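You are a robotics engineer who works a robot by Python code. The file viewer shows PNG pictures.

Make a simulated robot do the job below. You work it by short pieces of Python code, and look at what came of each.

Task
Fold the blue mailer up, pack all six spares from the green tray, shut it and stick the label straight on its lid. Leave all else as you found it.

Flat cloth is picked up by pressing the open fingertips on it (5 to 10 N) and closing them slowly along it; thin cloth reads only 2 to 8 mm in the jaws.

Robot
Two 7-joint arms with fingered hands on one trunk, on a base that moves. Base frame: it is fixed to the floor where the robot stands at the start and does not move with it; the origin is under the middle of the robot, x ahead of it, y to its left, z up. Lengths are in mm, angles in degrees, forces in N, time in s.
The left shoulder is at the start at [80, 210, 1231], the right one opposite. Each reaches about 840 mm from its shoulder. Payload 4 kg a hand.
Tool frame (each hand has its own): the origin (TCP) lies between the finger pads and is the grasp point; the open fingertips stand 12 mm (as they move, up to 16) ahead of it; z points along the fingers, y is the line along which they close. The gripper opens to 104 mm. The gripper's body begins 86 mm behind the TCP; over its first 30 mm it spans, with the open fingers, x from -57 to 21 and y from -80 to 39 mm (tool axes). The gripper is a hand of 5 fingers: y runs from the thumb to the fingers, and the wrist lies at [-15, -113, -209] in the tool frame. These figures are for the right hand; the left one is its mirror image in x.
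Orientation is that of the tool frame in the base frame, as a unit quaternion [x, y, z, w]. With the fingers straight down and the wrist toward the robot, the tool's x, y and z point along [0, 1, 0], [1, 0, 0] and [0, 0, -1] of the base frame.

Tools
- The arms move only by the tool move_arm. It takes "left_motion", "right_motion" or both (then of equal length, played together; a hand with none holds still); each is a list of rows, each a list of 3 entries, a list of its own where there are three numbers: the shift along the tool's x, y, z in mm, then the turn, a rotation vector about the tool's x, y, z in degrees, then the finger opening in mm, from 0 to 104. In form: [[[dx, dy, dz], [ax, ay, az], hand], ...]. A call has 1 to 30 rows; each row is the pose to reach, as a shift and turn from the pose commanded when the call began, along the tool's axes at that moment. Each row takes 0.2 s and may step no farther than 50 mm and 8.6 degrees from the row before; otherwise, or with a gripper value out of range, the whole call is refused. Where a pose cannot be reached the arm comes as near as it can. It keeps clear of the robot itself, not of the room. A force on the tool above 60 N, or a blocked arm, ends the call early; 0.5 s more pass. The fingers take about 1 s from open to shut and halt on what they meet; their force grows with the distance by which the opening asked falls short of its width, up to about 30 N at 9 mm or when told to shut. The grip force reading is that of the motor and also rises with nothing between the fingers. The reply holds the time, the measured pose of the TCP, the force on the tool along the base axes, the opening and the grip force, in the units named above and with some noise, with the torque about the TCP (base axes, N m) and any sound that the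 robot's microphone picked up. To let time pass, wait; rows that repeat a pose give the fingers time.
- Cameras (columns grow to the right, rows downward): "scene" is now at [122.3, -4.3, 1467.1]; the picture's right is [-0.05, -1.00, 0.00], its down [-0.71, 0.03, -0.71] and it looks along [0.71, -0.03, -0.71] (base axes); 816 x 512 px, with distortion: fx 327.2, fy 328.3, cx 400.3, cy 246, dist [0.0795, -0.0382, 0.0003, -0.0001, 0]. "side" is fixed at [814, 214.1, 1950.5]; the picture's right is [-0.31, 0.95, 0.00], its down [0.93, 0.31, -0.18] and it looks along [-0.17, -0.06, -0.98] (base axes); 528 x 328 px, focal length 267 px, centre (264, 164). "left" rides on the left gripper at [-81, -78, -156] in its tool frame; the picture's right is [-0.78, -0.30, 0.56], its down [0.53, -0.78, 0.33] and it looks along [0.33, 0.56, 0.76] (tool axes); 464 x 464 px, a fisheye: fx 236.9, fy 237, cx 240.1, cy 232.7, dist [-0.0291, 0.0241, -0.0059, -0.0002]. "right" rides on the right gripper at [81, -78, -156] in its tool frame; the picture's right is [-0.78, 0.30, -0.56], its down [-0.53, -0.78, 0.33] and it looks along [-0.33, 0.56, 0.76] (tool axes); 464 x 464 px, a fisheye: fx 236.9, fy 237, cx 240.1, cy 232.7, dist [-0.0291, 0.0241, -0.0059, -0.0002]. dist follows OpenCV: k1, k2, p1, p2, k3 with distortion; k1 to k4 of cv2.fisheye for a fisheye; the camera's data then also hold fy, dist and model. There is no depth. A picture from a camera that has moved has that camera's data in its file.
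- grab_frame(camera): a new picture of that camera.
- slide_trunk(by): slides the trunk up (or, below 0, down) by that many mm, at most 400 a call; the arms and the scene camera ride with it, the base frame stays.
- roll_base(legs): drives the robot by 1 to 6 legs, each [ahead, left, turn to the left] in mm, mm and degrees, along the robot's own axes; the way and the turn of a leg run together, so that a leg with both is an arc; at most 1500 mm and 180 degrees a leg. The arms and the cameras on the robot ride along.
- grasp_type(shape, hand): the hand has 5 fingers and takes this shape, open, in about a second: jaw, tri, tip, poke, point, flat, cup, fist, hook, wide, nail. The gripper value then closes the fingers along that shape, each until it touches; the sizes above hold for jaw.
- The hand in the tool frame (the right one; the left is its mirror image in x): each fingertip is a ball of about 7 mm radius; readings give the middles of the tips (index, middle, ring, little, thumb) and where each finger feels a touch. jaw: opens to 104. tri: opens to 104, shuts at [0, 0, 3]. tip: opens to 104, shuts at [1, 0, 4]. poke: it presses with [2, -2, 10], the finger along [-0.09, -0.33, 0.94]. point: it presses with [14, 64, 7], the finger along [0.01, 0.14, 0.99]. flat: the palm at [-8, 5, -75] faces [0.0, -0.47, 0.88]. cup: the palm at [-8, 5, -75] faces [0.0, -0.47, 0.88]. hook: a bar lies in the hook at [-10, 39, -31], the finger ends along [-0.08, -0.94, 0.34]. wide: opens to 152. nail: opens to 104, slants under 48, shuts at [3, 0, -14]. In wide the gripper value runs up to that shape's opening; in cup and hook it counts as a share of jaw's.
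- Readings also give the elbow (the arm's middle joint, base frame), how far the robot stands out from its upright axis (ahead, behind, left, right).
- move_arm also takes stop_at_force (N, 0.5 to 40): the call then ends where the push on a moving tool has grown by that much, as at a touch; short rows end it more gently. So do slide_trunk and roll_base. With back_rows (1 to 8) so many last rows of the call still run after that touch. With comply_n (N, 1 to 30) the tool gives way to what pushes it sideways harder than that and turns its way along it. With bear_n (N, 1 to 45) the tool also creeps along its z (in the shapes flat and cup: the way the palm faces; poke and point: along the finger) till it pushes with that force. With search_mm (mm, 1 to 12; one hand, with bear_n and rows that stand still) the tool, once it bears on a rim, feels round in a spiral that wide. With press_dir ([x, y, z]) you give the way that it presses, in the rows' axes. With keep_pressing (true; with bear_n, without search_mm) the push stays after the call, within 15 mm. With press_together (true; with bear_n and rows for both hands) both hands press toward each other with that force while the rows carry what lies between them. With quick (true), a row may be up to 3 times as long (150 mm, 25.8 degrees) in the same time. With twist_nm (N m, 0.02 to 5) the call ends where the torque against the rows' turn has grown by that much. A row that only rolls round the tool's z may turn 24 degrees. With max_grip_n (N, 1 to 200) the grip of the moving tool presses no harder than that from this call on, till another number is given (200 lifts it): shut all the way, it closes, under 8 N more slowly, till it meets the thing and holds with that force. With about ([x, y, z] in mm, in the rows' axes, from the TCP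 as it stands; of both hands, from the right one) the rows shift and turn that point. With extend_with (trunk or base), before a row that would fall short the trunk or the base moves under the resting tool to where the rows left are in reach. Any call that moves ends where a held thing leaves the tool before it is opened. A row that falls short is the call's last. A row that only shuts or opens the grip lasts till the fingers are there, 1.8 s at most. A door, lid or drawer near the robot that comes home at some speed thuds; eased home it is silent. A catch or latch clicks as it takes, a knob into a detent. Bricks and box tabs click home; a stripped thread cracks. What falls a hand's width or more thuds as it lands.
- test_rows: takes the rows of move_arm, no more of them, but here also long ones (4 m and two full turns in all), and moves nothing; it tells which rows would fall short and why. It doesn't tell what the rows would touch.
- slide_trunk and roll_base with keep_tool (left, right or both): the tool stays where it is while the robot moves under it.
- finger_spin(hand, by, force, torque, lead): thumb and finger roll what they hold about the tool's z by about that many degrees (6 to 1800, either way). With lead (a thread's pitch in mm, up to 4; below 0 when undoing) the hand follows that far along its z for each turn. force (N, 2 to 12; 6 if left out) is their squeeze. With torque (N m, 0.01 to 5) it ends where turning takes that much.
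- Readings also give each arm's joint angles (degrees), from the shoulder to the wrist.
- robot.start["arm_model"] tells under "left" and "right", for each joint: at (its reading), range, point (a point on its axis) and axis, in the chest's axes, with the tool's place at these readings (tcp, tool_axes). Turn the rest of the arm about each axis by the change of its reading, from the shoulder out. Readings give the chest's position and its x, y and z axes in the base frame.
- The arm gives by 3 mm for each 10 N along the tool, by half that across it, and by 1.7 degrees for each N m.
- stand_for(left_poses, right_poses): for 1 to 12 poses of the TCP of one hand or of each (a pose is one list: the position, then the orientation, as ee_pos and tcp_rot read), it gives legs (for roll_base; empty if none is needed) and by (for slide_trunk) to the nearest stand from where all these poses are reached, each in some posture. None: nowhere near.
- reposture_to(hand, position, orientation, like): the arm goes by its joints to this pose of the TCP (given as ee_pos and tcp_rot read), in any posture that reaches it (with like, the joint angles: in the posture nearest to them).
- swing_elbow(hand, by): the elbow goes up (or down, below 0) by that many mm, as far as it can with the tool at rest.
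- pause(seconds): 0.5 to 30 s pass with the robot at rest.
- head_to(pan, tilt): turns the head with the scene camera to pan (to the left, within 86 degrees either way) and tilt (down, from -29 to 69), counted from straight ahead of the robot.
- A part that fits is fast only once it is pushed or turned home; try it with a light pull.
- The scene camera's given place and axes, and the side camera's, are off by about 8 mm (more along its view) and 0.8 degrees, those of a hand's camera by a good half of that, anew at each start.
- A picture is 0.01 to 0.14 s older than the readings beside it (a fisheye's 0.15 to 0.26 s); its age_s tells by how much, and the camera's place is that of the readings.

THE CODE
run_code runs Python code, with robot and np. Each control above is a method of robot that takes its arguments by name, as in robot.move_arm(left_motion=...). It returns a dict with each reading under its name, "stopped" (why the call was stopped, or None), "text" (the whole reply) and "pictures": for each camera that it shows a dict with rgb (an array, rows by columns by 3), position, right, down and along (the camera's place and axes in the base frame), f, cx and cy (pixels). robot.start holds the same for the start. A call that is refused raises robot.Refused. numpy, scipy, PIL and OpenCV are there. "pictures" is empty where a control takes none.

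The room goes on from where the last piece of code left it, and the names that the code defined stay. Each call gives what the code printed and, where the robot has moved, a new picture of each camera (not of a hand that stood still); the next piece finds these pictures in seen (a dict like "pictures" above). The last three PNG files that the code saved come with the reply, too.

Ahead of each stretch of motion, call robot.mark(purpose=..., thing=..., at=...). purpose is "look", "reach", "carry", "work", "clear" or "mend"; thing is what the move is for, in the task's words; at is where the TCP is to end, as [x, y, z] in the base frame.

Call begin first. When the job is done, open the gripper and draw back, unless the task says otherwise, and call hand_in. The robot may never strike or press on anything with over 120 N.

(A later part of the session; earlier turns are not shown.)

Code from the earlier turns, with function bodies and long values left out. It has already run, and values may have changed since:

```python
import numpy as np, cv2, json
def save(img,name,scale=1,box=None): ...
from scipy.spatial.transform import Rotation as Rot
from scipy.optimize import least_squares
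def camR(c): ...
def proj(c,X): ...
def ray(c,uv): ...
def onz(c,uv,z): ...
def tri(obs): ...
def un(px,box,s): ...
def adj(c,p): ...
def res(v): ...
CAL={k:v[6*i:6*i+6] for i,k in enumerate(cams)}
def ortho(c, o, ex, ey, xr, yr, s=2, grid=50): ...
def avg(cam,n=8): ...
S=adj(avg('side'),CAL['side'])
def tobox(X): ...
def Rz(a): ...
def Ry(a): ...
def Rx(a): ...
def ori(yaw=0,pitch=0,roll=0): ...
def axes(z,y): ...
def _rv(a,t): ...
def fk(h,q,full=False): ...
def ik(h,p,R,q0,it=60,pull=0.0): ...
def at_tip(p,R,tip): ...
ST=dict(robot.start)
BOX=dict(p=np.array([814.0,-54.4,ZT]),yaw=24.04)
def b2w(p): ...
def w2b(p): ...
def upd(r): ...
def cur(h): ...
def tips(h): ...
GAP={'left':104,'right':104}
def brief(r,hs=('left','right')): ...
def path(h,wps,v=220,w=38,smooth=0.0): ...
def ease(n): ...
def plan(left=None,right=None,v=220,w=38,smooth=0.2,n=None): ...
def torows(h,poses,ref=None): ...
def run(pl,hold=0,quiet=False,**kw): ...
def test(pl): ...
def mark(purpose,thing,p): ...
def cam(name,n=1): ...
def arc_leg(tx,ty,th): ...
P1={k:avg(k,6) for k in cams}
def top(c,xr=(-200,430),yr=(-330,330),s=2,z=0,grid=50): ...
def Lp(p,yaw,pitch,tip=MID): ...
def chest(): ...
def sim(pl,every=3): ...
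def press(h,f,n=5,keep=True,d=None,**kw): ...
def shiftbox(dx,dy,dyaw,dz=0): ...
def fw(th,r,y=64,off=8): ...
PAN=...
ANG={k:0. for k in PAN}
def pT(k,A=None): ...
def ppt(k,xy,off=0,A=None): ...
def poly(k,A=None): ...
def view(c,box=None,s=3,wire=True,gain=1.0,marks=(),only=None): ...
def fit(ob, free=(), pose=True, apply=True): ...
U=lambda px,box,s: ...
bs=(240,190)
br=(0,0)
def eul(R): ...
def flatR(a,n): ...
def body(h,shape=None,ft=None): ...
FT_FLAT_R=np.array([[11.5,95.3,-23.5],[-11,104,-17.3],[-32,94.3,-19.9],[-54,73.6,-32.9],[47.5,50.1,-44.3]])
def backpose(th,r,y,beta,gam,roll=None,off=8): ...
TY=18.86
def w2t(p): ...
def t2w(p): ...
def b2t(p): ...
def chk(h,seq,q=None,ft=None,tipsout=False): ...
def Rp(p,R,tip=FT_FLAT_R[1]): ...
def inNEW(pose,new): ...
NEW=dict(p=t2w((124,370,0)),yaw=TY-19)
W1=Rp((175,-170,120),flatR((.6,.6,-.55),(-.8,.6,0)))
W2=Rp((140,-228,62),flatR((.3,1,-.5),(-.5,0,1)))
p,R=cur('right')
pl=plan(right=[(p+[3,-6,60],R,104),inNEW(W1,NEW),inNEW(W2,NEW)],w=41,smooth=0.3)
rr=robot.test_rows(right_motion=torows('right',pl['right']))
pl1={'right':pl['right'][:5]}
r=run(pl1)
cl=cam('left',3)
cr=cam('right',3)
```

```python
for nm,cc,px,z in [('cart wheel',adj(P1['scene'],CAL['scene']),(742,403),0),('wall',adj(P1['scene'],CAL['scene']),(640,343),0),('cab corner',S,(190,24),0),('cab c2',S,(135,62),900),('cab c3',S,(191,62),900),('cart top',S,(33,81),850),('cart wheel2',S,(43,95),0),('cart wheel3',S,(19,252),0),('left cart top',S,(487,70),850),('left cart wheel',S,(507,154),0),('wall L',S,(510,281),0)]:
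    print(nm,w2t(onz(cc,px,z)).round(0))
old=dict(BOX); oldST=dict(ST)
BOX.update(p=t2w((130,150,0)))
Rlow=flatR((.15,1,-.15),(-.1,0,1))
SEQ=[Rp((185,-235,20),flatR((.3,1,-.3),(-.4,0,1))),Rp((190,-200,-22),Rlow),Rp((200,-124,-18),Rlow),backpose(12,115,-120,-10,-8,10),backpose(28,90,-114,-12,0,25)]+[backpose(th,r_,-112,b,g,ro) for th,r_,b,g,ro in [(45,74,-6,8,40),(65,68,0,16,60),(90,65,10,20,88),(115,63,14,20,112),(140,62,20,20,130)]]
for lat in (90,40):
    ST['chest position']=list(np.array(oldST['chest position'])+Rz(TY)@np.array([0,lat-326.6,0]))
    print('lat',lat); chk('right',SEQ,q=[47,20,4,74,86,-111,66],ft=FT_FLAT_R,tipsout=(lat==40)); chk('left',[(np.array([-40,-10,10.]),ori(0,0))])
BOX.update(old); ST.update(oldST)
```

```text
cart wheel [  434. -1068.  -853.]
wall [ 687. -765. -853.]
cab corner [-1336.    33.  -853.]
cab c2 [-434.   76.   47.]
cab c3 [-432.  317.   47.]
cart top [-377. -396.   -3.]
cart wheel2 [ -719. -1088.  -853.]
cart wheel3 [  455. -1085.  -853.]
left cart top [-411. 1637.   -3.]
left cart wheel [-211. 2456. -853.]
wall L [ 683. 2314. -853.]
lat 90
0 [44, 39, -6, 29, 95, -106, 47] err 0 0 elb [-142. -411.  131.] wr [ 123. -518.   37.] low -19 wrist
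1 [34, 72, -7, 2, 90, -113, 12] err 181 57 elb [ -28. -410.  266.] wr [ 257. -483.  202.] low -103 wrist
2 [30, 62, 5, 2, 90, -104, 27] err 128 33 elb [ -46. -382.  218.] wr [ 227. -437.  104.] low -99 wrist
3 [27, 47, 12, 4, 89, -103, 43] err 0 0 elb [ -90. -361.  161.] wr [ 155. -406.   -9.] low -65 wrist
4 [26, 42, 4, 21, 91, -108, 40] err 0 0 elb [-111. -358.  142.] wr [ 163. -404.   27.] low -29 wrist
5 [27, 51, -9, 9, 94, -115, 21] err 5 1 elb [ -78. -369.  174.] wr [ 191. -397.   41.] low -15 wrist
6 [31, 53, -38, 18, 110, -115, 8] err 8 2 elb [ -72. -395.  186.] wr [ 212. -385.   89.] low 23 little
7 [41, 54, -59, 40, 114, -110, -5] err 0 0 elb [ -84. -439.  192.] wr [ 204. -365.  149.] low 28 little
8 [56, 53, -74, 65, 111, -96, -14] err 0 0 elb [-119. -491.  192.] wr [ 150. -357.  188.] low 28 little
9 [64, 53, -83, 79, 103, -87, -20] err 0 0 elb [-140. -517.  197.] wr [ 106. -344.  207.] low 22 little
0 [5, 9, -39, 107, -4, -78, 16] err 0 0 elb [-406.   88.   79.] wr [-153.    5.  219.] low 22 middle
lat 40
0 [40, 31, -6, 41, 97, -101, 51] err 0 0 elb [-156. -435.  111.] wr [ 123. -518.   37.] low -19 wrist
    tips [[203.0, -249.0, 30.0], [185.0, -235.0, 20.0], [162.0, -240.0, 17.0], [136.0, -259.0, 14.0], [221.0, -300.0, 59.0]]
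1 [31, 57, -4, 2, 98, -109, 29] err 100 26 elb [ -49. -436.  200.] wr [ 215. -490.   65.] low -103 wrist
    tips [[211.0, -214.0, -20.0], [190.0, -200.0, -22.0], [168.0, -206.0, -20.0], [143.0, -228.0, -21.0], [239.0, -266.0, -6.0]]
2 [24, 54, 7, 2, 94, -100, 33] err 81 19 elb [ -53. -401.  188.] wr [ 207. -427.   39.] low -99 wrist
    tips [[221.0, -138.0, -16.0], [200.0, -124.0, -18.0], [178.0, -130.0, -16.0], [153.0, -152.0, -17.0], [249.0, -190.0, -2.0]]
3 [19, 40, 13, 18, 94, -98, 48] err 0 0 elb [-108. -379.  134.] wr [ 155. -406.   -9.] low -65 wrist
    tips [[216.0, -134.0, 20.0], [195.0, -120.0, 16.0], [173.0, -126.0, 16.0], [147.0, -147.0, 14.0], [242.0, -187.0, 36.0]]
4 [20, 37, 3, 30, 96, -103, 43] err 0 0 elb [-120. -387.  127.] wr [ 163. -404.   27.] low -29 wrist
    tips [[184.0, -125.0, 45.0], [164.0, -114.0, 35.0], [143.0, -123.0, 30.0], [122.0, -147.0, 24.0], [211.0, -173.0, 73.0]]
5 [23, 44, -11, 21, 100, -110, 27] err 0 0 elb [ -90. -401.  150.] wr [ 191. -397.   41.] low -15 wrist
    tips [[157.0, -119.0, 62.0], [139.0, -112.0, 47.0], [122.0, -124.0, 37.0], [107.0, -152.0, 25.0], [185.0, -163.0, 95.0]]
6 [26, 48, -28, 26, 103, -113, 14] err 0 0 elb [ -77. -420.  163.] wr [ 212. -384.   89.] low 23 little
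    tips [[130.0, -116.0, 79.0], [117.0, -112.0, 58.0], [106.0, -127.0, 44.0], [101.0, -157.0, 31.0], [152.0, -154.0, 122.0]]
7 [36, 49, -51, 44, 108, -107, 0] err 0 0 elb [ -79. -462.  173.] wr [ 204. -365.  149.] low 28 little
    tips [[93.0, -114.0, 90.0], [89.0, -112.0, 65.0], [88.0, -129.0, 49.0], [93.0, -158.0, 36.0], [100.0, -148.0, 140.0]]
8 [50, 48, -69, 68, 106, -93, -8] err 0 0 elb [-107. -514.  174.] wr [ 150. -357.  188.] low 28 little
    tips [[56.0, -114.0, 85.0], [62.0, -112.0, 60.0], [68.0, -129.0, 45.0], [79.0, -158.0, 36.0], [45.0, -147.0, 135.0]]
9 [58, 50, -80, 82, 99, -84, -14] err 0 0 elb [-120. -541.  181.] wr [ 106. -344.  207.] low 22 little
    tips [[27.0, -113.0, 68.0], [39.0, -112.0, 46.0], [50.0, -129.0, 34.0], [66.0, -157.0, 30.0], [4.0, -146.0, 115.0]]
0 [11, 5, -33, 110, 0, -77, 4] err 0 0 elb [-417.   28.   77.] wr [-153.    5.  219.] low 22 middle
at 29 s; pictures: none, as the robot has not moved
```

```python
for px in [(135,62),(191,62)]: print(w2t(onz(S,px,0)).round(0))
NEW=dict(p=t2w((118,168,0)),yaw=TY-22)
BOX.update(NEW)
Rlow=flatR((.2,1,-.4),(-.05,0,1))
SEQ=[Rp((175,-235,25),flatR((.3,1,-.45),(-.4,0,1))),Rp((178,-212,-30),Rlow),Rp((192,-122,-34),Rlow),Rp((190,-121,0),Rlow),backpose(14,108,-118,-20,-6,8),backpose(28,90,-114,-17,2,22)]+[backpose(th,r_,-112,b,g,ro) for th,r_,b,g,ro in [(45,74,-9,12,38),(65,68,0,18,60),(90,65,10,20,88),(115,63,14,20,112),(140,62,20,20,130)]]
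for dep,lat in ((-318,70),(-318,20)):
    ST['chest position']=list(np.array(oldST['chest position'])+Rz(TY)@np.array([dep+332,lat-326.6,0]))
    print('lat',lat); chk('right',SEQ,q=[47,20,4,74,86,-111,66],ft=FT_FLAT_R); chk('left',[(np.array([-40,-10,10.]),ori(0,0))])
for p,R in SEQ: print([b2t(x).round(0).tolist() for x in p+FT_FLAT_R[[0,1,2,4]]@R.T],b2t(p+R@[-15,-113,-209]).round(0))
BOX.update(old); ST.update(oldST)
```

```text
[-995. -393. -853.]
[-991.   55. -853.]
lat 70
0 [48, 10, -1, 76, 89, -102, 64] err 0 0 elb [-168. -415.   79.] wr [ 116. -514.   79.] low 15 ring
1 [50, 12, -8, 61, 94, -95, 70] err 0 0 elb [-162. -421.   80.] wr [ 121. -494.   11.] low -46 wrist
2 [39, 12, -14, 60, 100, -79, 68] err 0 0 elb [-156. -416.   81.] wr [ 135. -404.    7.] low -50 wrist
3 [39, 11, -14, 68, 98, -79, 75] err 0 0 elb [-165. -415.   79.] wr [ 133. -403.   41.] low -16 wrist
4 [39, 14, -15, 66, 101, -83, 71] err 0 0 elb [-149. -419.   82.] wr [ 149. -404.   46.] low -10 wrist
5 [42, 17, -20, 64, 102, -92, 58] err 0 0 elb [-135. -426.   85.] wr [ 163. -403.   55.] low -2 wrist
6 [46, 25, -32, 57, 107, -101, 43] err 0 0 elb [ -97. -447.   99.] wr [ 197. -396.   63.] low 7 wrist
7 [52, 33, -49, 59, 111, -103, 26] err 0 0 elb [ -68. -477.  118.] wr [ 217. -382.   97.] low 24 little
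8 [60, 39, -67, 71, 110, -98, 10] err 0 0 elb [ -56. -516.  139.] wr [ 204. -365.  149.] low 28 little
9 [72, 40, -81, 89, 101, -88, 0] err 0 0 elb [ -77. -551.  147.] wr [ 150. -357.  188.] low 28 little
10 [78, 43, -91, 100, 92, -79, -4] err 0 0 elb [ -83. -573.  160.] wr [ 106. -344.  207.] low 22 little
0 [12, 0, -32, 114, 5, -78, -8] err 0 0 elb [-416.  -34.   78.] wr [-153.    5.  219.] low 22 middle
lat 20
0 [40, 4, 0, 82, 89, -95, 65] err 0 0 elb [-178. -450.   77.] wr [ 116. -514.   79.] low 15 ring
1 [39, 6, -3, 67, 94, -89, 70] err 0 0 elb [-169. -453.   77.] wr [ 121. -494.   11.] low -46 wrist
2 [28, 9, -10, 63, 101, -72, 67] err 0 0 elb [-152. -453.   78.] wr [ 135. -404.    7.] low -50 wrist
3 [28, 8, -10, 71, 99, -71, 74] err 0 0 elb [-161. -453.   78.] wr [ 133. -403.   41.] low -16 wrist
4 [28, 11, -9, 69, 100, -77, 70] err 0 0 elb [-146. -453.   79.] wr [ 149. -404.   46.] low -10 wrist
5 [30, 13, -12, 68, 100, -86, 58] err 0 0 elb [-132. -455.   81.] wr [ 163. -403.   55.] low -2 wrist
6 [34, 21, -21, 61, 102, -97, 44] err 0 0 elb [ -94. -466.   91.] wr [ 197. -396.   63.] low 7 wrist
7 [41, 27, -38, 63, 104, -100, 29] err 0 0 elb [ -64. -490.  104.] wr [ 217. -382.   97.] low 24 little
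8 [52, 33, -58, 74, 102, -96, 14] err 0 0 elb [ -47. -527.  120.] wr [ 204. -365.  149.] low 28 little
9 [64, 34, -76, 91, 93, -86, 6] err 0 0 elb [ -61. -562.  126.] wr [ 150. -357.  188.] low 28 little
10 [70, 37, -88, 101, 84, -78, 2] err 0 0 elb [ -61. -585.  138.] wr [ 106. -344.  207.] low 22 little
0 [18, -1, -25, 115, 12, -79, -19] err 0 0 elb [-401.  -90.   78.] wr [-153.    5.  219.] low 22 middle
[[205.0, -134.0, 36.0], [192.0, -115.0, 25.0], [169.0, -112.0, 23.0], [205.0, -184.0, 72.0]] [  33. -351.   79.]
[[217.0, -116.0, -26.0], [204.0, -95.0, -30.0], [181.0, -91.0, -25.0], [222.0, -173.0, -4.0]] [  46. -335.   10.]
[[264.0, -38.0, -30.0], [250.0, -17.0, -34.0], [228.0, -13.0, -29.0], [269.0, -95.0, -8.0]] [  92. -256.    6.]
[[262.0, -36.0, 4.0], [249.0, -15.0, 0.0], [226.0, -11.0, 5.0], [268.0, -93.0, 26.0]] [  91. -255.   40.]
[[262.0, -31.0, 24.0], [248.0, -12.0, 18.0], [225.0, -9.0, 21.0], [270.0, -87.0, 47.0]] [ 105. -262.   46.]
[[243.0, -16.0, 45.0], [228.0, 1.0, 35.0], [205.0, -0.0, 32.0], [252.0, -69.0, 76.0]] [ 118. -267.   54.]
[[220.0, -0.0, 62.0], [205.0, 12.0, 47.0], [184.0, 6.0, 38.0], [232.0, -48.0, 98.0]] [ 153. -272.   63.]
[[196.0, 12.0, 79.0], [185.0, 20.0, 58.0], [169.0, 10.0, 45.0], [203.0, -29.0, 123.0]] [ 176. -267.   97.]
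[[162.0, 28.0, 90.0], [159.0, 31.0, 65.0], [151.0, 16.0, 49.0], [155.0, -7.0, 140.0]] [ 171. -246.  149.]
[[127.0, 42.0, 85.0], [133.0, 41.0, 60.0], [133.0, 23.0, 45.0], [104.0, 14.0, 135.0]] [ 123. -219.  188.]
[[100.0, 53.0, 68.0], [112.0, 50.0, 46.0], [116.0, 30.0, 34.0], [67.0, 31.0, 115.0]] [  87. -190.  207.]
at 29 s; pictures: none, as the robot has not moved
```

```python
SH=dict(p=t2w((118-10,168+256,0)),yaw=TY-22)   # blank after the arm's drag, before the base moves
W1=Rp((175,-170,125),flatR((.6,.6,-.55),(-.8,.6,0)))
W2=(SEQ[0][0]+[0,0,28],SEQ[0][1])
p,R=cur('left')
pl=plan(left=[(p+[8,-4,62],ori(-10,-8)),((-110,22,88),ori(-3,-2)),((-42,-10,86),ori(0,0))],right=[inNEW(W1,SH),inNEW(W2,SH)],w=41,smooth=0.3)
def ok(pl):
    n=len(next(iter(pl.values()))); idx=np.unique(np.linspace(0,n-1,min(n,30)).round().astype(int))
    r=robot.test_rows(**{h+'_motion':torows(h,[x[i] for i in idx]) for h,x in pl.items()}); g='every row is in reach' in r['text']
    if not g: print('TEST',r['text'])
    return g
def brief(r,hs=('left','right')):
    print('t',r.get('time_s'),'stopped:',r.get('stopped'))
    known=set(robot.start.keys()); Q=Rz(BOX['yaw']).T
    for h in hs:
        p,R=cur(h); mf=r.get(h+'_mean force')
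        print(' ',h,'p',p,'eul',eul(R).round(0),'F',Q@np.array(ST[h+'_force']),('meanF',Q@np.array(mf)) if mf is not None else '','gap',ST[h+'_finger_gap'],'grip',ST[h+'_grip_force'],'q',np.round(ST[h+'_joint angles']).astype(int).tolist())
    for l in r['text'].split('\n'):
        if l.split(':')[0] not in known and 'joints allow' not in l and 'mean force' not in l: print('  |',l)
def shape(h,s):
    r=upd(robot.grasp_type(shape=s,hand=h)); GAP[h]=152 if s=='wide' else 104; return r
if ok(pl):
    mark('reach','blue mailer base',(-40,-10,10))
    r=run(pl)
    shape('left','jaw'); shape('right','flat')
    print(tips('right'))
    c=cam('scene',3); cl=cam('left',3); ANG['front']=55
    save(view(c,(240,190,560,420),3,True,1.3),'a.png'); save(view(cl,None,2,True,1.3),'b.png')
```

```text
t 33.5 stopped: None
  left p [-40.3  -9.1  76.5] eul [ 0. -2.  1.] F [ 0.7 -0.3 -0.8]  gap 96.0 grip 0.1 q [-4, 28, -31, 101, 4, -91, 18]
  right p [  12.4 -278.3  143.2] eul [ 48. -48. 147.] F [-0.1 -0.4 -0.4]  gap 103.7 grip 0.0 q [20, 12, 34, 81, 83, -108, 69]
[[  64.2 -252.3   65.7]
 [  49.6 -238.1   52.3]
 [  26.2 -239.    51.6]
 [  -5.5 -252.9   55.8]
 [  78.7 -302.5   97.6]]
at 35 s; pictures: scene, right, left, side, a.png, b.png
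```

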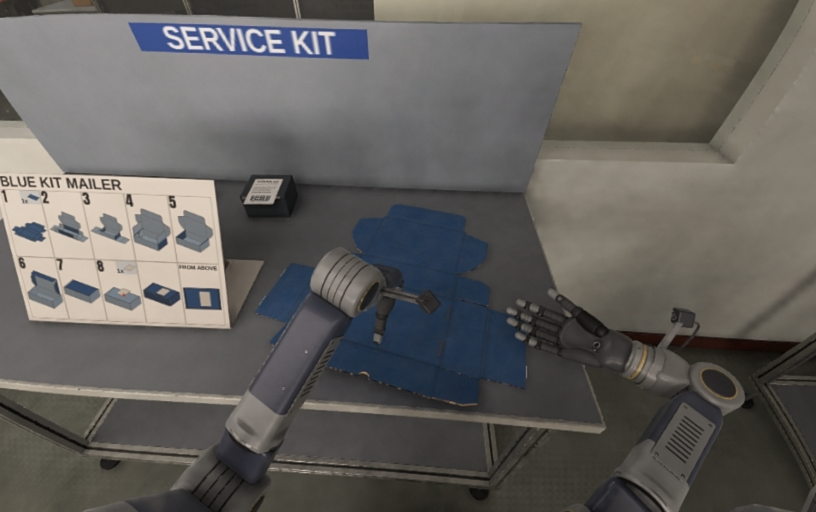

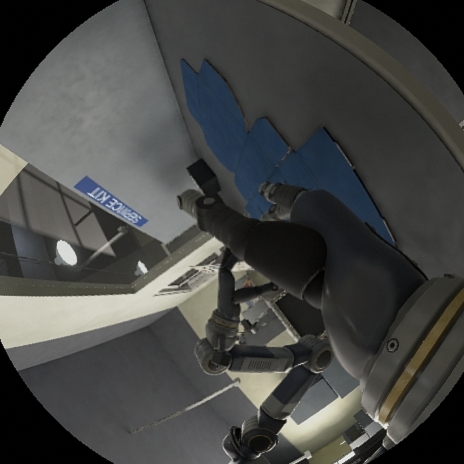

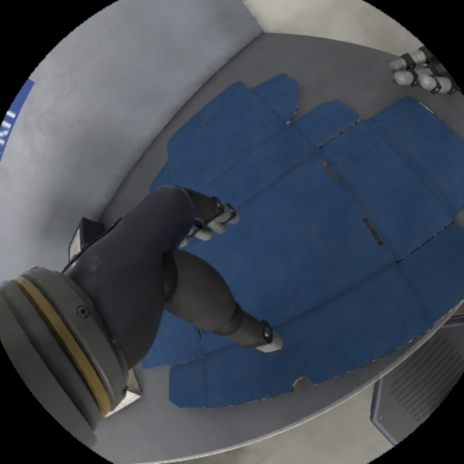

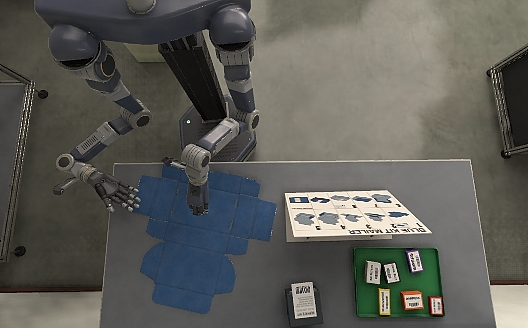

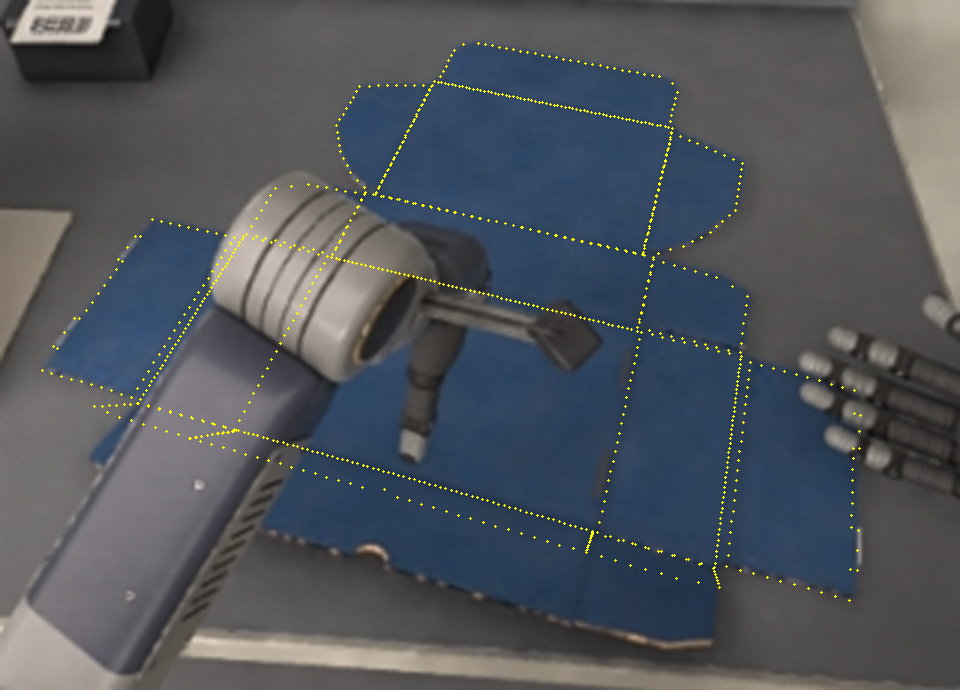

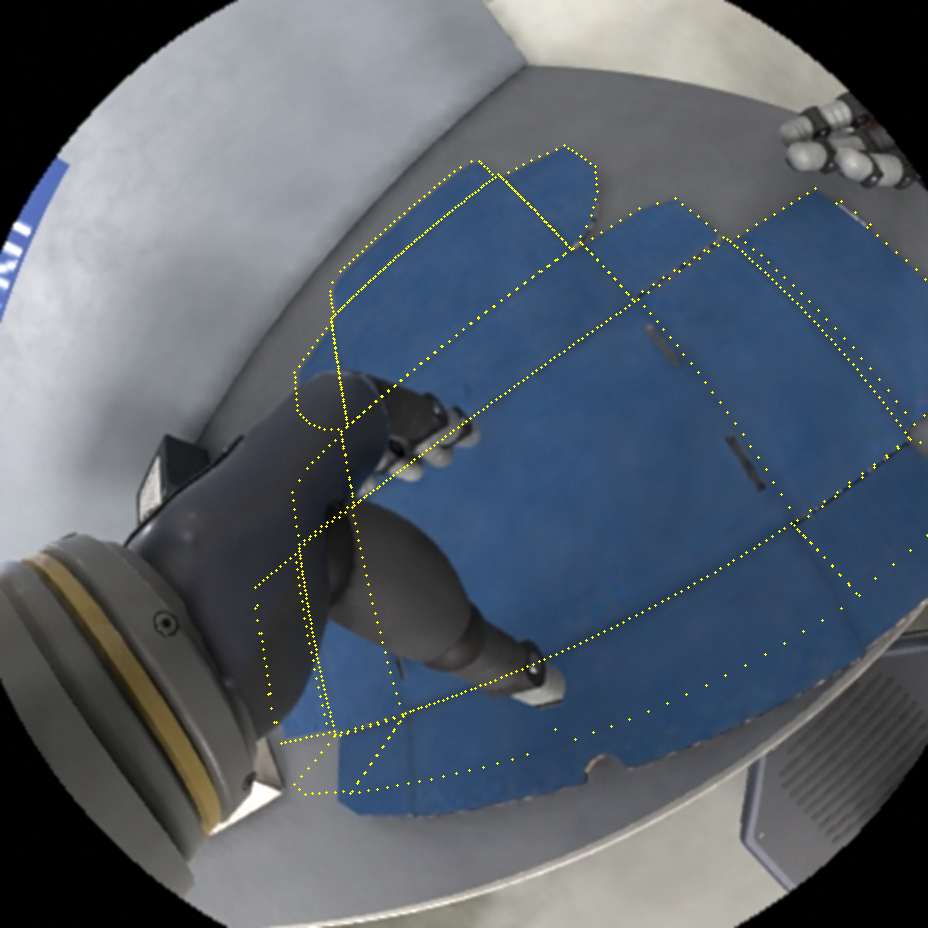

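```python
ANG['front']=28
fit([(c,U((712,642),bs,3),'fearR',(-139,-201)),(c,U((386,564),bs,3),'front',(-156,-11)),(cl,U((622,778),br,2),'front',(-156,-11)),(cl,U((585,783),br,2),'front',(-156,11))],('front',),pose=False)
def cmd(h):
    p,R=cur(h); Q=Rz(BOX['yaw']).T; F=R.T@(Q@np.array(ST[h+'_force'])); M=Q@np.array(ST[h+'_moment'])
    return p-R@(F*[.15,.15,.3]),Rot.from_rotvec(-np.radians(1.7)*M).as_matrix()@R
def torows(h,poses,ref=None):
    p,R=ref or cmd(h)
    return [[(R.T@(q-p)).round(2).tolist(),np.degrees(Rot.from_matrix(R.T@Q).as_rotvec()).round(2).tolist(),round(float(np.clip(g,0,152)),1)] for q,Q,g in poses]
pl=plan(left=[((-40,-10,40),ori(0,0),60),((-40,-10,15),ori(0,0),60,70)])
mark('reach','blue mailer base',(-40,-10,10))
r=run(pl); r=press('left',12,5); print(tips('left'),ST['left_fingertips'])
```

```text
fit [ 0.   0.   0.  21.7] {'front': np.float64(21.7)} res [-1.4 -0.1 -0.6  0.5  1.3 -1.5 -1.9  2.7]
t 36.8 stopped: None
  left p [-40.5  -9.   14.3] eul [-0. -0.  0.] F [-0.3 -0.2  0. ]  gap 58.4 grip 0.1 q [-1, 19, -32, 98, 0, -78, 16]
t 38.0 stopped: None
  left p [-39.6  -8.8  11. ] eul [-0. -0. -0.] F [-0.3  0.4 11.7] ('meanF', array([0.3, 0.4, 9.3])) gap 60.2 grip 0.0 q [-2, 19, -31, 96, 1, -77, 16]
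  | left_still pressing with: 12
  | left_touch: [-, [10.2, 36.7, 11.4], -, -, [-4.0, -43.0, 10.8]]
[[ -2.6 -15.1   7. ]
 [ -3.2   2.8   6.8]
 [ -1.7  18.   11.3]
 [ -3.7  33.2  21.5]
 [-78.7  -8.3   8.2]] [[-6.2, 37.0, 4.0], [11.7, 36.4, 4.1], [26.9, 37.9, -0.5], [42.1, 35.8, -10.7], [0.4, -39.1, 2.9]]
at 38 s; pictures: scene, left, side
```

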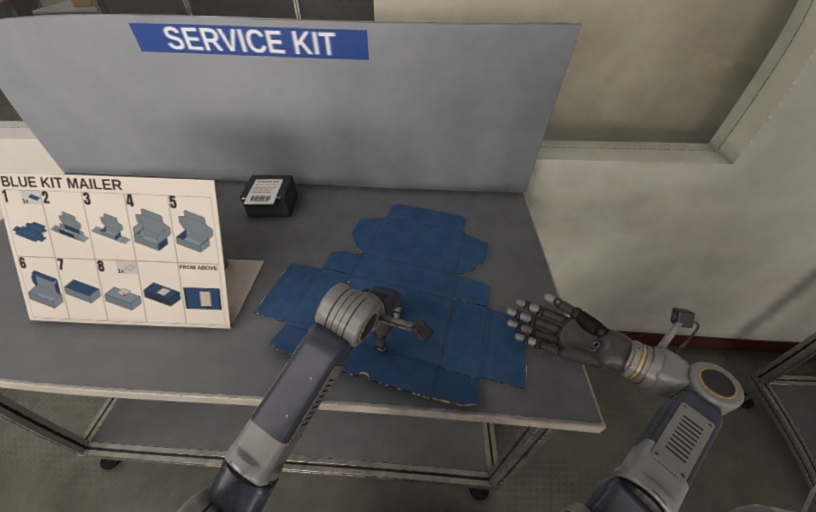

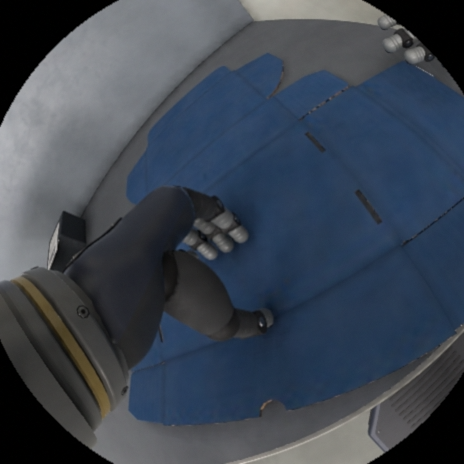

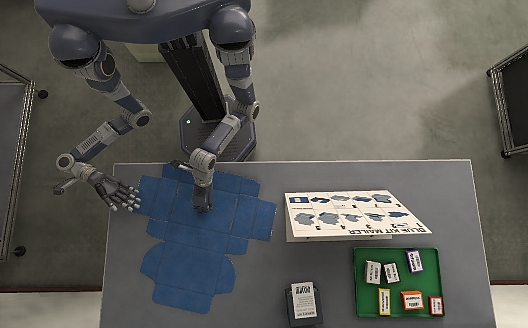

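```python
SH=dict(p=t2w((110,388,0)),yaw=TY-22)
p,R=cur('left'); pc,Rc=cmd('left')
tg=inNEW((np.array([p[0],p[1],pc[2]]),ori(0,0)),SH)
pl=plan(left=[tg],v=70,w=20)
pl['left']=[(np.array([q[0],q[1],pc[2]]),Q,g) for q,Q,g in pl['left']]
mark('work','blue mailer',tg[0])
r=run(pl,bear_n=10,keep_pressing=True)
BOX.update(SH); brief(r,('left',))
c=cam('scene',3); cl=cam('left',3)
save(view(c,(240,190,600,450),3,True,1.3),'a.png'); save(view(cl,None,2,True,1.3),'b.png')
```

```text
t 39.9 stopped: None
  left p [-114.6  -15.4   10.4] eul [-9.  0.  0.] F [2.3 1.6 8.5]  gap 43.9 grip 4.1 q [3, 4, -31, 112, 1, -77, 1]
  | left_still pressing with: 10
  | left_touch: [[-9.4, 34.6, 12.8], -, -, -, [-4.6, -20.7, 10.8]]
t 39.9 stopped: None
  left p [-37.9  -8.7  10.4] eul [0. 0. 0.] F [2.  1.9 8.5]  gap 43.9 grip 4.1 q [3, 4, -31, 112, 1, -77, 1]
  | left_still pressing with: 10
  | left_touch: [[-9.4, 34.6, 12.8], -, -, -, [-4.6, -20.7, 10.8]]
at 40 s; pictures: scene, left, side, a.png, b.png
```

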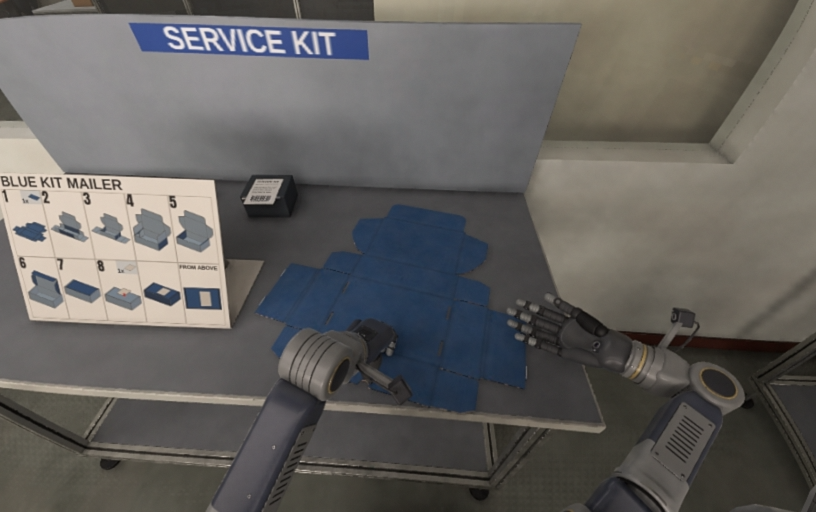

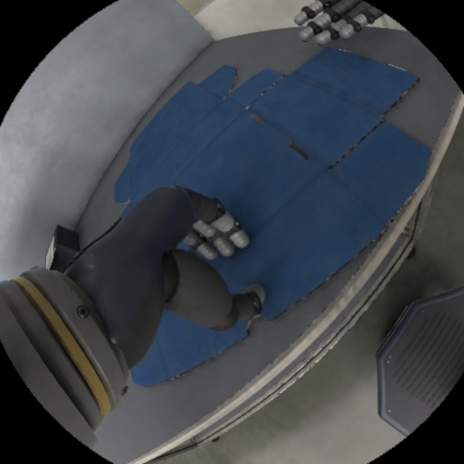

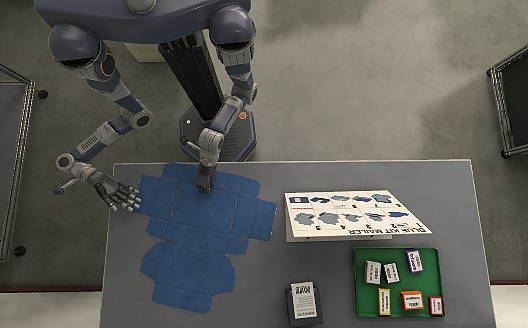

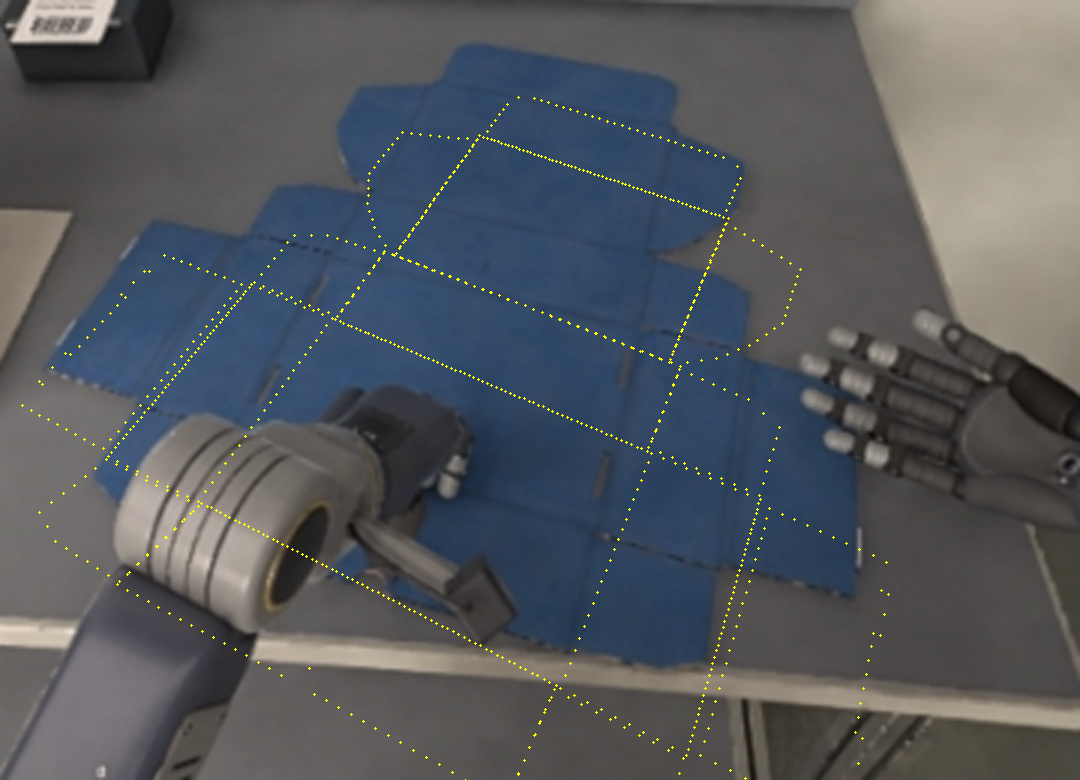

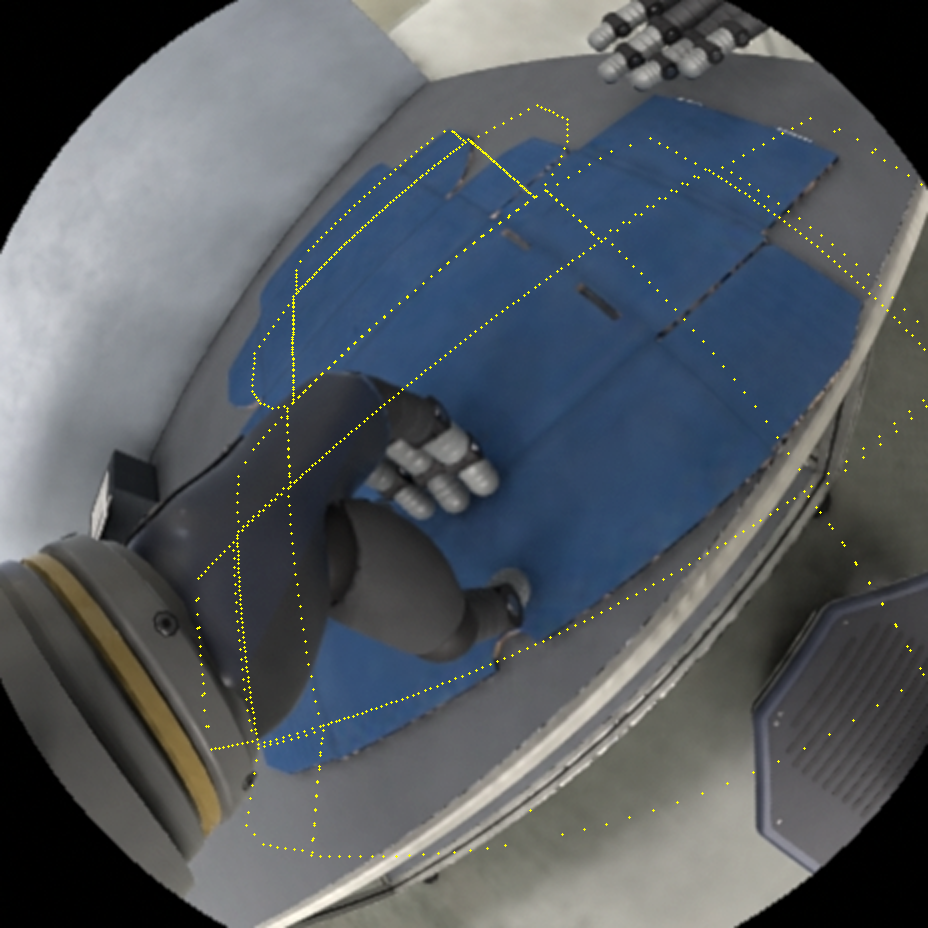

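```python
BOX.update(old); ANG['front']=22
MID=np.array([11,104,-17.3])
p,R=cur('left')
mark('mend','blue mailer base',Lp((42,-40,7),0,20)[0])
r=run(plan(left=[(p+[8,-3,26],ori(-6,4),80)],v=90),quiet=True)
shape('left','flat'); print(tips('left'),ST['left_fingertips'])
pl=plan(left=[Lp((36,-38,30),0,18),Lp((42,-40,12),0,20)+(None,60)],v=120)
if ok(pl):
    r=run(pl); r=press('left',15,8,d=(0,0,-1)); print(tips('left'))
```

```text
[[-17.8 -37.7  58.1]
 [ -5.4 -16.3  54.4]
 [-12.8   4.8  57.8]
 [-33.   28.9  67.9]
 [-61.7 -68.   81.1]] [[-10.8, 93.1, -20.1], [11.8, 103.0, -15.7], [32.0, 93.7, -19.7], [53.9, 71.7, -31.1], [-45.5, 54.1, -45.5]]
t 43.7 stopped: None
  left p [-51.6 -52.2 -37.8] eul [-0. 20. -0.] F [-0.  -0.2 -0.3]  gap 0.0 grip 0.0 q [-2, -2, -35, 96, -24, -41, 28]
t 45.8 stopped: None
  left p [-49.6 -50.8 -57.8] eul [-0. 22. -0.] F [-3.4 -0.7 10.6] ('meanF', array([-2.1, -0.1,  6.3])) gap 96.2 grip 0.0 q [-2, -3, -35, 92, -29, -34, 32]
  | left_still pressing with: 15
  | left_touch: [[-13.7, 96.0, -23.4], [11.6, 107.3, -18.2], [33.3, 98.5, -21.7], [54.0, 73.2, -32.1], -]
[[ 30.8 -64.2   5.1]
 [ 43.3 -40.7   3.7]
 [ 33.4 -18.5   4.2]
 [  7.2   4.    5.6]
 [-14.5 -91.2   7.6]]
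at 46 s; pictures: scene, left, side
```

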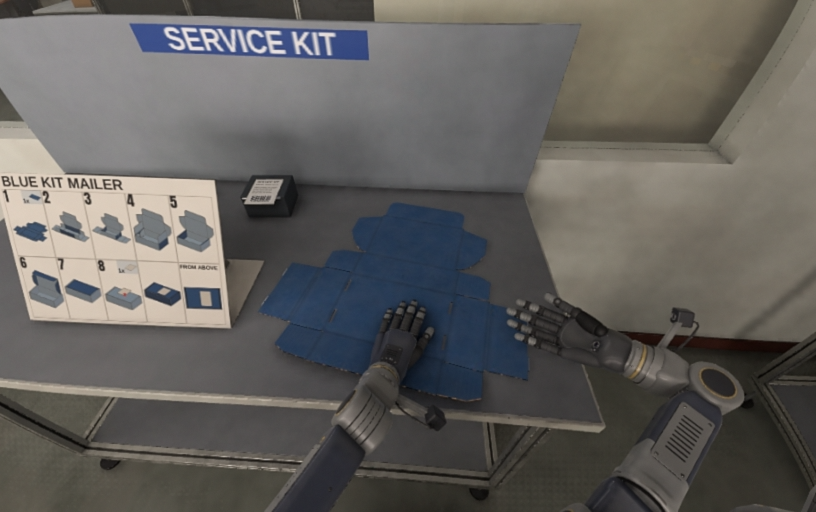

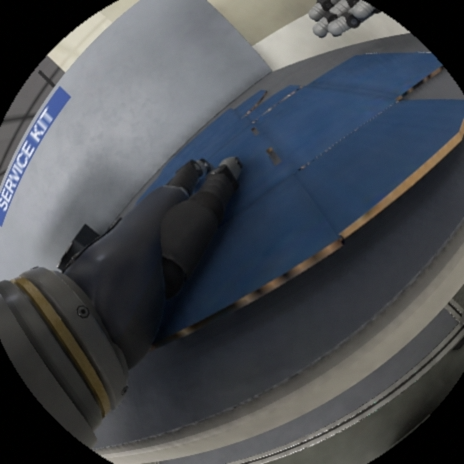

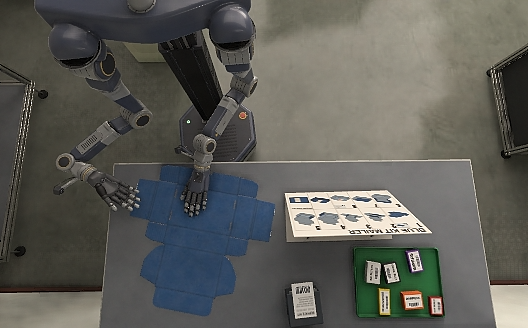

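```python
from scipy.ndimage import map_coordinates
def blueness(c):
    im=c['rgb'].astype(float); return (im[...,2]-im[...,0])/(im[...,2]+im[...,0]+20)
def autofit(cs,free=(),pose=True,panels=None,rng=(7,4,3),apply=True,thr=0.17):
    samp=[]
    for k in (panels or PAN):
        Q=np.array(PAN[k][3],float)
        for a,b in zip(Q,np.roll(Q,-1,0)):
            L=np.linalg.norm(b-a); n=int(L/9)
            for t in (np.arange(n)+.5)/max(n,1):
                x=a+(b-a)*t; d=(b-a)/L; nr=np.array([d[1],-d[0]])
                if cv2.pointPolygonTest(Q.astype(np.float32),tuple(map(float,x+nr)),False)>0: nr=-nr
                samp.append((k,x,d,nr))
    ks=sorted(set(s[0] for s in samp)); idx={k:np.array([i for i,s in enumerate(samp) if s[0]==k]) for k in ks}
    X0=np.array([[*s[1],0] for s in samp]); D0=np.array([[*s[2],0] for s in samp]); N0=np.array([[*s[3],0] for s in samp])
    def world(v,X):
        A=dict(ANG); A.update(zip(free,v[3:])); O=np.zeros_like(X)
        for k in ks: R,t=pT(k,A); O[idx[k]]=X[idx[k]]@R.T+t
        if pose: O=O@Rz(v[2]).T+[v[0],v[1],0]
        return BOX['p']+O@Rz(BOX['yaw']).T
    v=np.r_[0,0,0,[ANG[k] for k in free]].astype(float); Bs=[blueness(c) for c in cs]; v0=v.copy()
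    for rg in rng:
        M=[]
        for c,B in zip(cs,Bs):
            u=proj(c,world(v,X0)); t=proj(c,world(v,X0+D0))-u; t/=np.linalg.norm(t,axis=1)[:,None]+1e-9; n=np.c_[t[:,1],-t[:,0]]
            n*=np.sign(np.sum((proj(c,world(v,X0+N0))-u)*n,1))[:,None]
            ss=np.arange(-rg-2,rg+2.01,.5); pts_=u[:,None,:]+ss[None,:,None]*n[:,None,:]
            prof=map_coordinates(B,[pts_[...,1],pts_[...,0]],order=1,cval=np.nan); lum=map_coordinates(c['rgb'].mean(2),[pts_[...,1],pts_[...,0]],order=1,cval=0)
            I=[];T=[]
            for i in range(len(u)):
                pr=prof[i]
                if np.isnan(pr).any() or lum[i].min()<25: continue
                hi,lo=pr[:3].mean(),pr[-3:].mean()
                if hi<thr+.04 or lo>thr-.05: continue
                m=(hi+lo)/2; j=np.argmax(pr<m)
                if j==0 or (pr[j:]>m).any(): continue
                I.append(i); T.append(u[i]+n[i]*(ss[j-1]+.5*(pr[j-1]-m)/(pr[j-1]-pr[j])))
            if I: M.append((c,np.array(I),np.array(T),n[I]))
        f=lambda x:np.r_[np.concatenate([np.sum((proj(c,world(x,X0)[I])-T)*n,1) for c,I,T,n in M]),(x-v0)*.02]
        s=least_squares(f,v,loss='soft_l1',f_scale=.7); v=s.x
    print('autofit',v[:3].round(1),dict(zip(free,v[3:].round(1).tolist())),'n',[len(m[1]) for m in M],'med',np.median(np.abs(s.fun)).round(2))
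    if apply:
        if pose: shiftbox(*v[:3])
        ANG.update(zip(free,map(float,v[3:])))
c=cam('scene',3); sd=cam('side',3)
autofit([c,sd],('front',)); print(b2t((0,0,0)),BOX['yaw']-TY,tips('left'))
save(view(c,(240,190,600,450),3,True,1.3),'a.png')
```

```text
autofit [10.2 -4.6  1.7] {'front': 14.7} n [195, 204] med 0.45
[195.7 376.9  -0. ] -11.057852166581704 [[ 18.8 -60.1   5.1]
 [ 32.  -37.1   3.7]
 [ 22.8 -14.5   4.2]
 [ -2.7   8.7   5.6]
 [-27.3 -85.8   7.6]]
at 46 s; pictures: a.png
```

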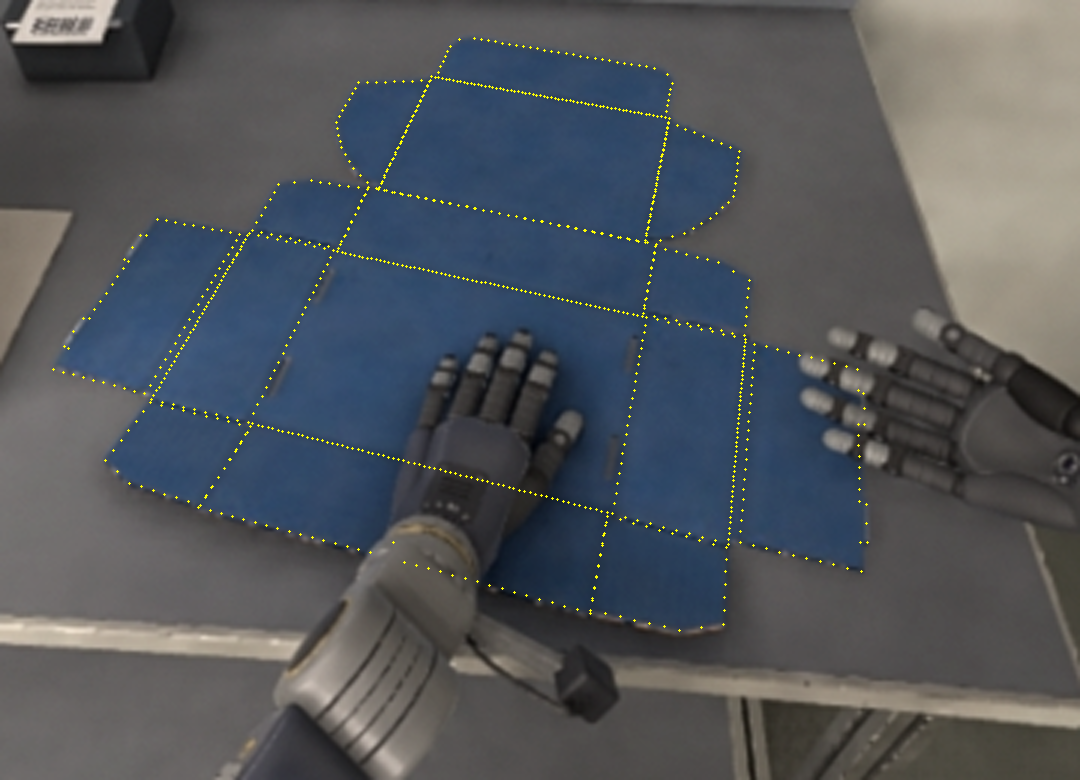

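```python
def drag(h,new,f,v=70,w=20):
    pc,Rc=cmd(h); pw=new['p']+Rz(new['yaw'])@pc; pw[2]=b2w(pc)[2]
    tg=(w2b(pw),Rz(new['yaw']-BOX['yaw'])@Rc); ST_=dict(ST)
    d=np.linalg.norm(tg[0]-pc); a=new['yaw']-BOX['yaw']; n=int(np.ceil(max(d/v,abs(a)/w)/.2))+1
    ps=[(pc+(tg[0]-pc)*u,Rz(a*u)@Rc,GAP[h]) for u in ease(n)]
    mark('work','blue mailer',tg[0])
    r=upd(robot.move_arm(**{h+'_motion':torows(h,ps,(pc,Rc))},bear_n=f,keep_pressing=True,press_dir=(Rc.T@[0,0,-1.]).round(4).tolist()))
    BOX.update(new); brief(r,(h,)); return r
SH=dict(p=t2w((108,384,0)),yaw=TY-22)
r=drag('left',SH,14)
c=cam('scene',3); sd=cam('side',3)
save(view(c,(240,190,600,470),3,True,1.3),'a.png')
```

```text
t 47.9 stopped: None
  left p [-55.8 -43.8 -55.9] eul [-1. 23. -0.] F [ 7.7  2.6 14.9]  gap 96.2 grip 0.0 q [-12, -22, -16, 105, -2, -24, -4]
  | left_still pressing with: 14
  | left_touch: [[-12.4, 94.6, -20.7], [11.1, 105.6, -16.0], [32.8, 95.9, -20.2], -, [-34.3, 32.2, -51.8]]
at 48 s; pictures: scene, left, side, a.png
```

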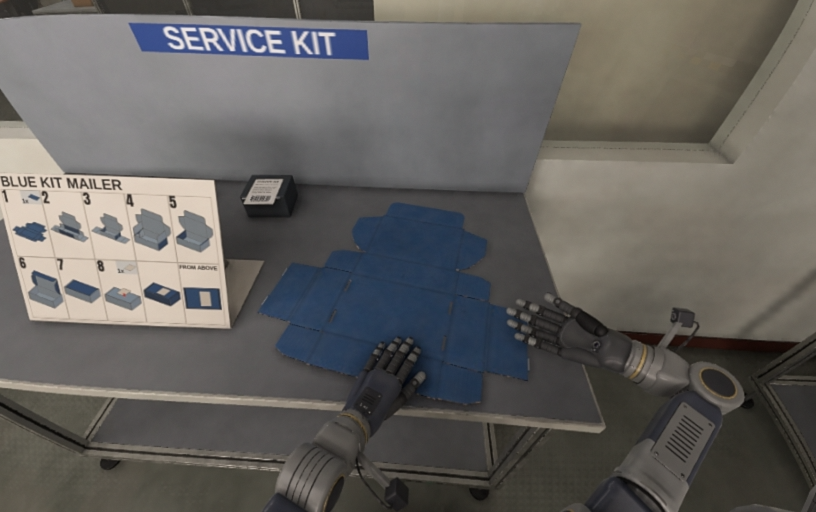

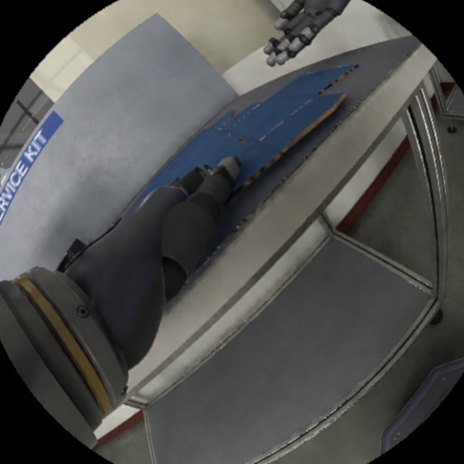

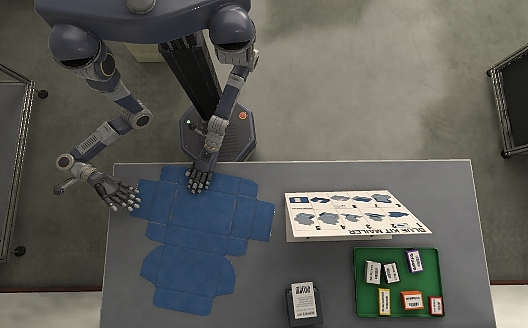

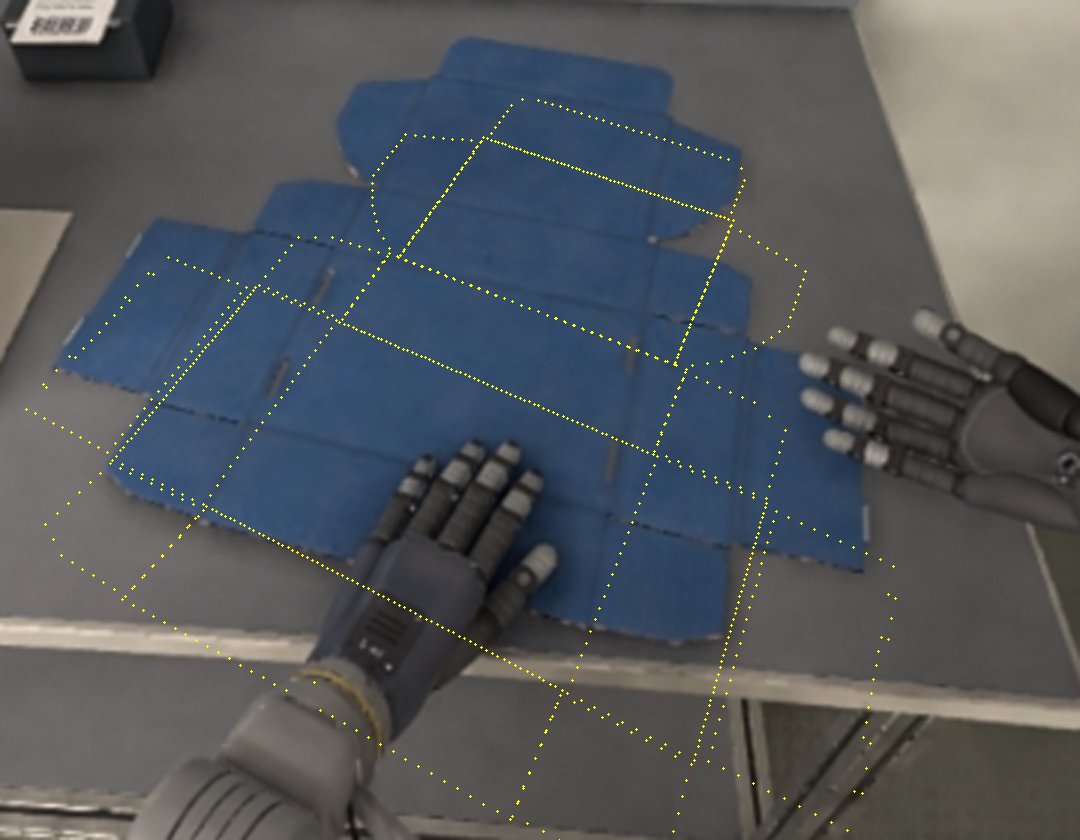

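```python
BOX.update(p=t2w((195.7,376.9,0)),yaw=TY-11.06); ANG['front']=10
autofit([c,sd],('front',)); print(tips('left'),tips('right'))
Rh=flatR((0.05,1,-.78),(-0.05,0,1))
hold=Rp((42,-66,14),Rh)
p,R=cur('left')
pl=plan(left=[(p+[-12,0,30],ori(-13,20)),Lp((-150,-52,48),-20,18),Lp((-176,-50,14),-22,17)+(None,110),Lp((-148,-60,8),-22,17)+(None,70)],
        right=[Rp((44,-130,42),flatR((0.1,1,-.7),(-0.15,0,1))),hold+(None,90)],v=170,smooth=0.15)
_=sim(pl,3)
B=body('right',ft=FT_FLAT_R); print(sorted((round(float((hold[0]+hold[1]@x)[2]-r_)),n) for x,r_,n in B)[:8]); print((hold[0]+np.array(ST['right_fingertips'])@hold[1].T).round(0))
for p,R,g in pl['left']: print((p+R@MID).round(0),end=' ')
```

```text
autofit [-0.3  0.  -0. ] {'front': 7.2} n [197, 203] med 0.43
[[ -75.2  -70.9    3.3]
 [ -60.2  -50.7    3.1]
 [ -64.2  -27.4    3.5]
 [ -83.2   -0.2    6.3]
 [-125.4  -87.5   10.2]] [[  47.4 -248.6   64.9]
 [  33.4 -234.4   49.1]
 [   9.9 -236.9   44.7]
 [ -19.5 -249.2   49.8]
 [  55.4 -296.2   88.9]]
left 0 [-12, -22, -17, 108, -3, -29, -4] err 0 0 elb [-625.   67.  108.] wr [-330.   13.  111.]
left 3 [-21, -35, -7, 123, 8, -34, -15] err 0 0 elb [-680.   89.  143.] wr [-385.   36.  156.]
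left 6 [-29, -42, -1, 122, 15, -27, -20] err 0 0 elb [-705.  117.  168.] wr [-414.   50.  135.]
left 9 [-27, -36, -3, 119, 14, -30, -19] err 0 0 elb [-684.  108.  148.] wr [-391.   43.  128.]
right 0 [20, 14, 30, 80, 82, -107, 71] err 0 0 elb [-316. -321.   82.] wr [ -66. -486.  111.]
right 3 [18, 22, 17, 74, 76, -104, 83] err 0 0 elb [-275. -324.   93.] wr [   7. -416.  142.]
right 6 [16, 24, 9, 71, 75, -97, 88] err 0 0 elb [-267. -323.   96.] wr [  27. -363.  141.]
right 9 [14, 24, 5, 70, 75, -91, 91] err 0 0 elb [-269. -322.   95.] wr [  29. -330.  135.]
[(6, 'middle'), (13, 'index'), (13, 'ring'), (17, 'middle'), (22, 'index'), (22, 'ring'), (25, 'little'), (28, 'middle')]
[[  63.  -74.   23.]
 [  42.  -66.   12.]
 [  20.  -75.   17.]
 [  -2.  -92.   34.]
 [  91. -113.   48.]]
[-65. -51.  12.] [-80. -52.  26.] [-105.  -52.   36.] [-133.  -52.   43.] [-154.  -52.   40.] [-167.  -51.   26.] [-170.  -52.   15.] [-162.  -55.   11.] [-153.  -58.    9.] [-148.  -60.    8.]
at 48 s; pictures: none, as the robot has not moved
```

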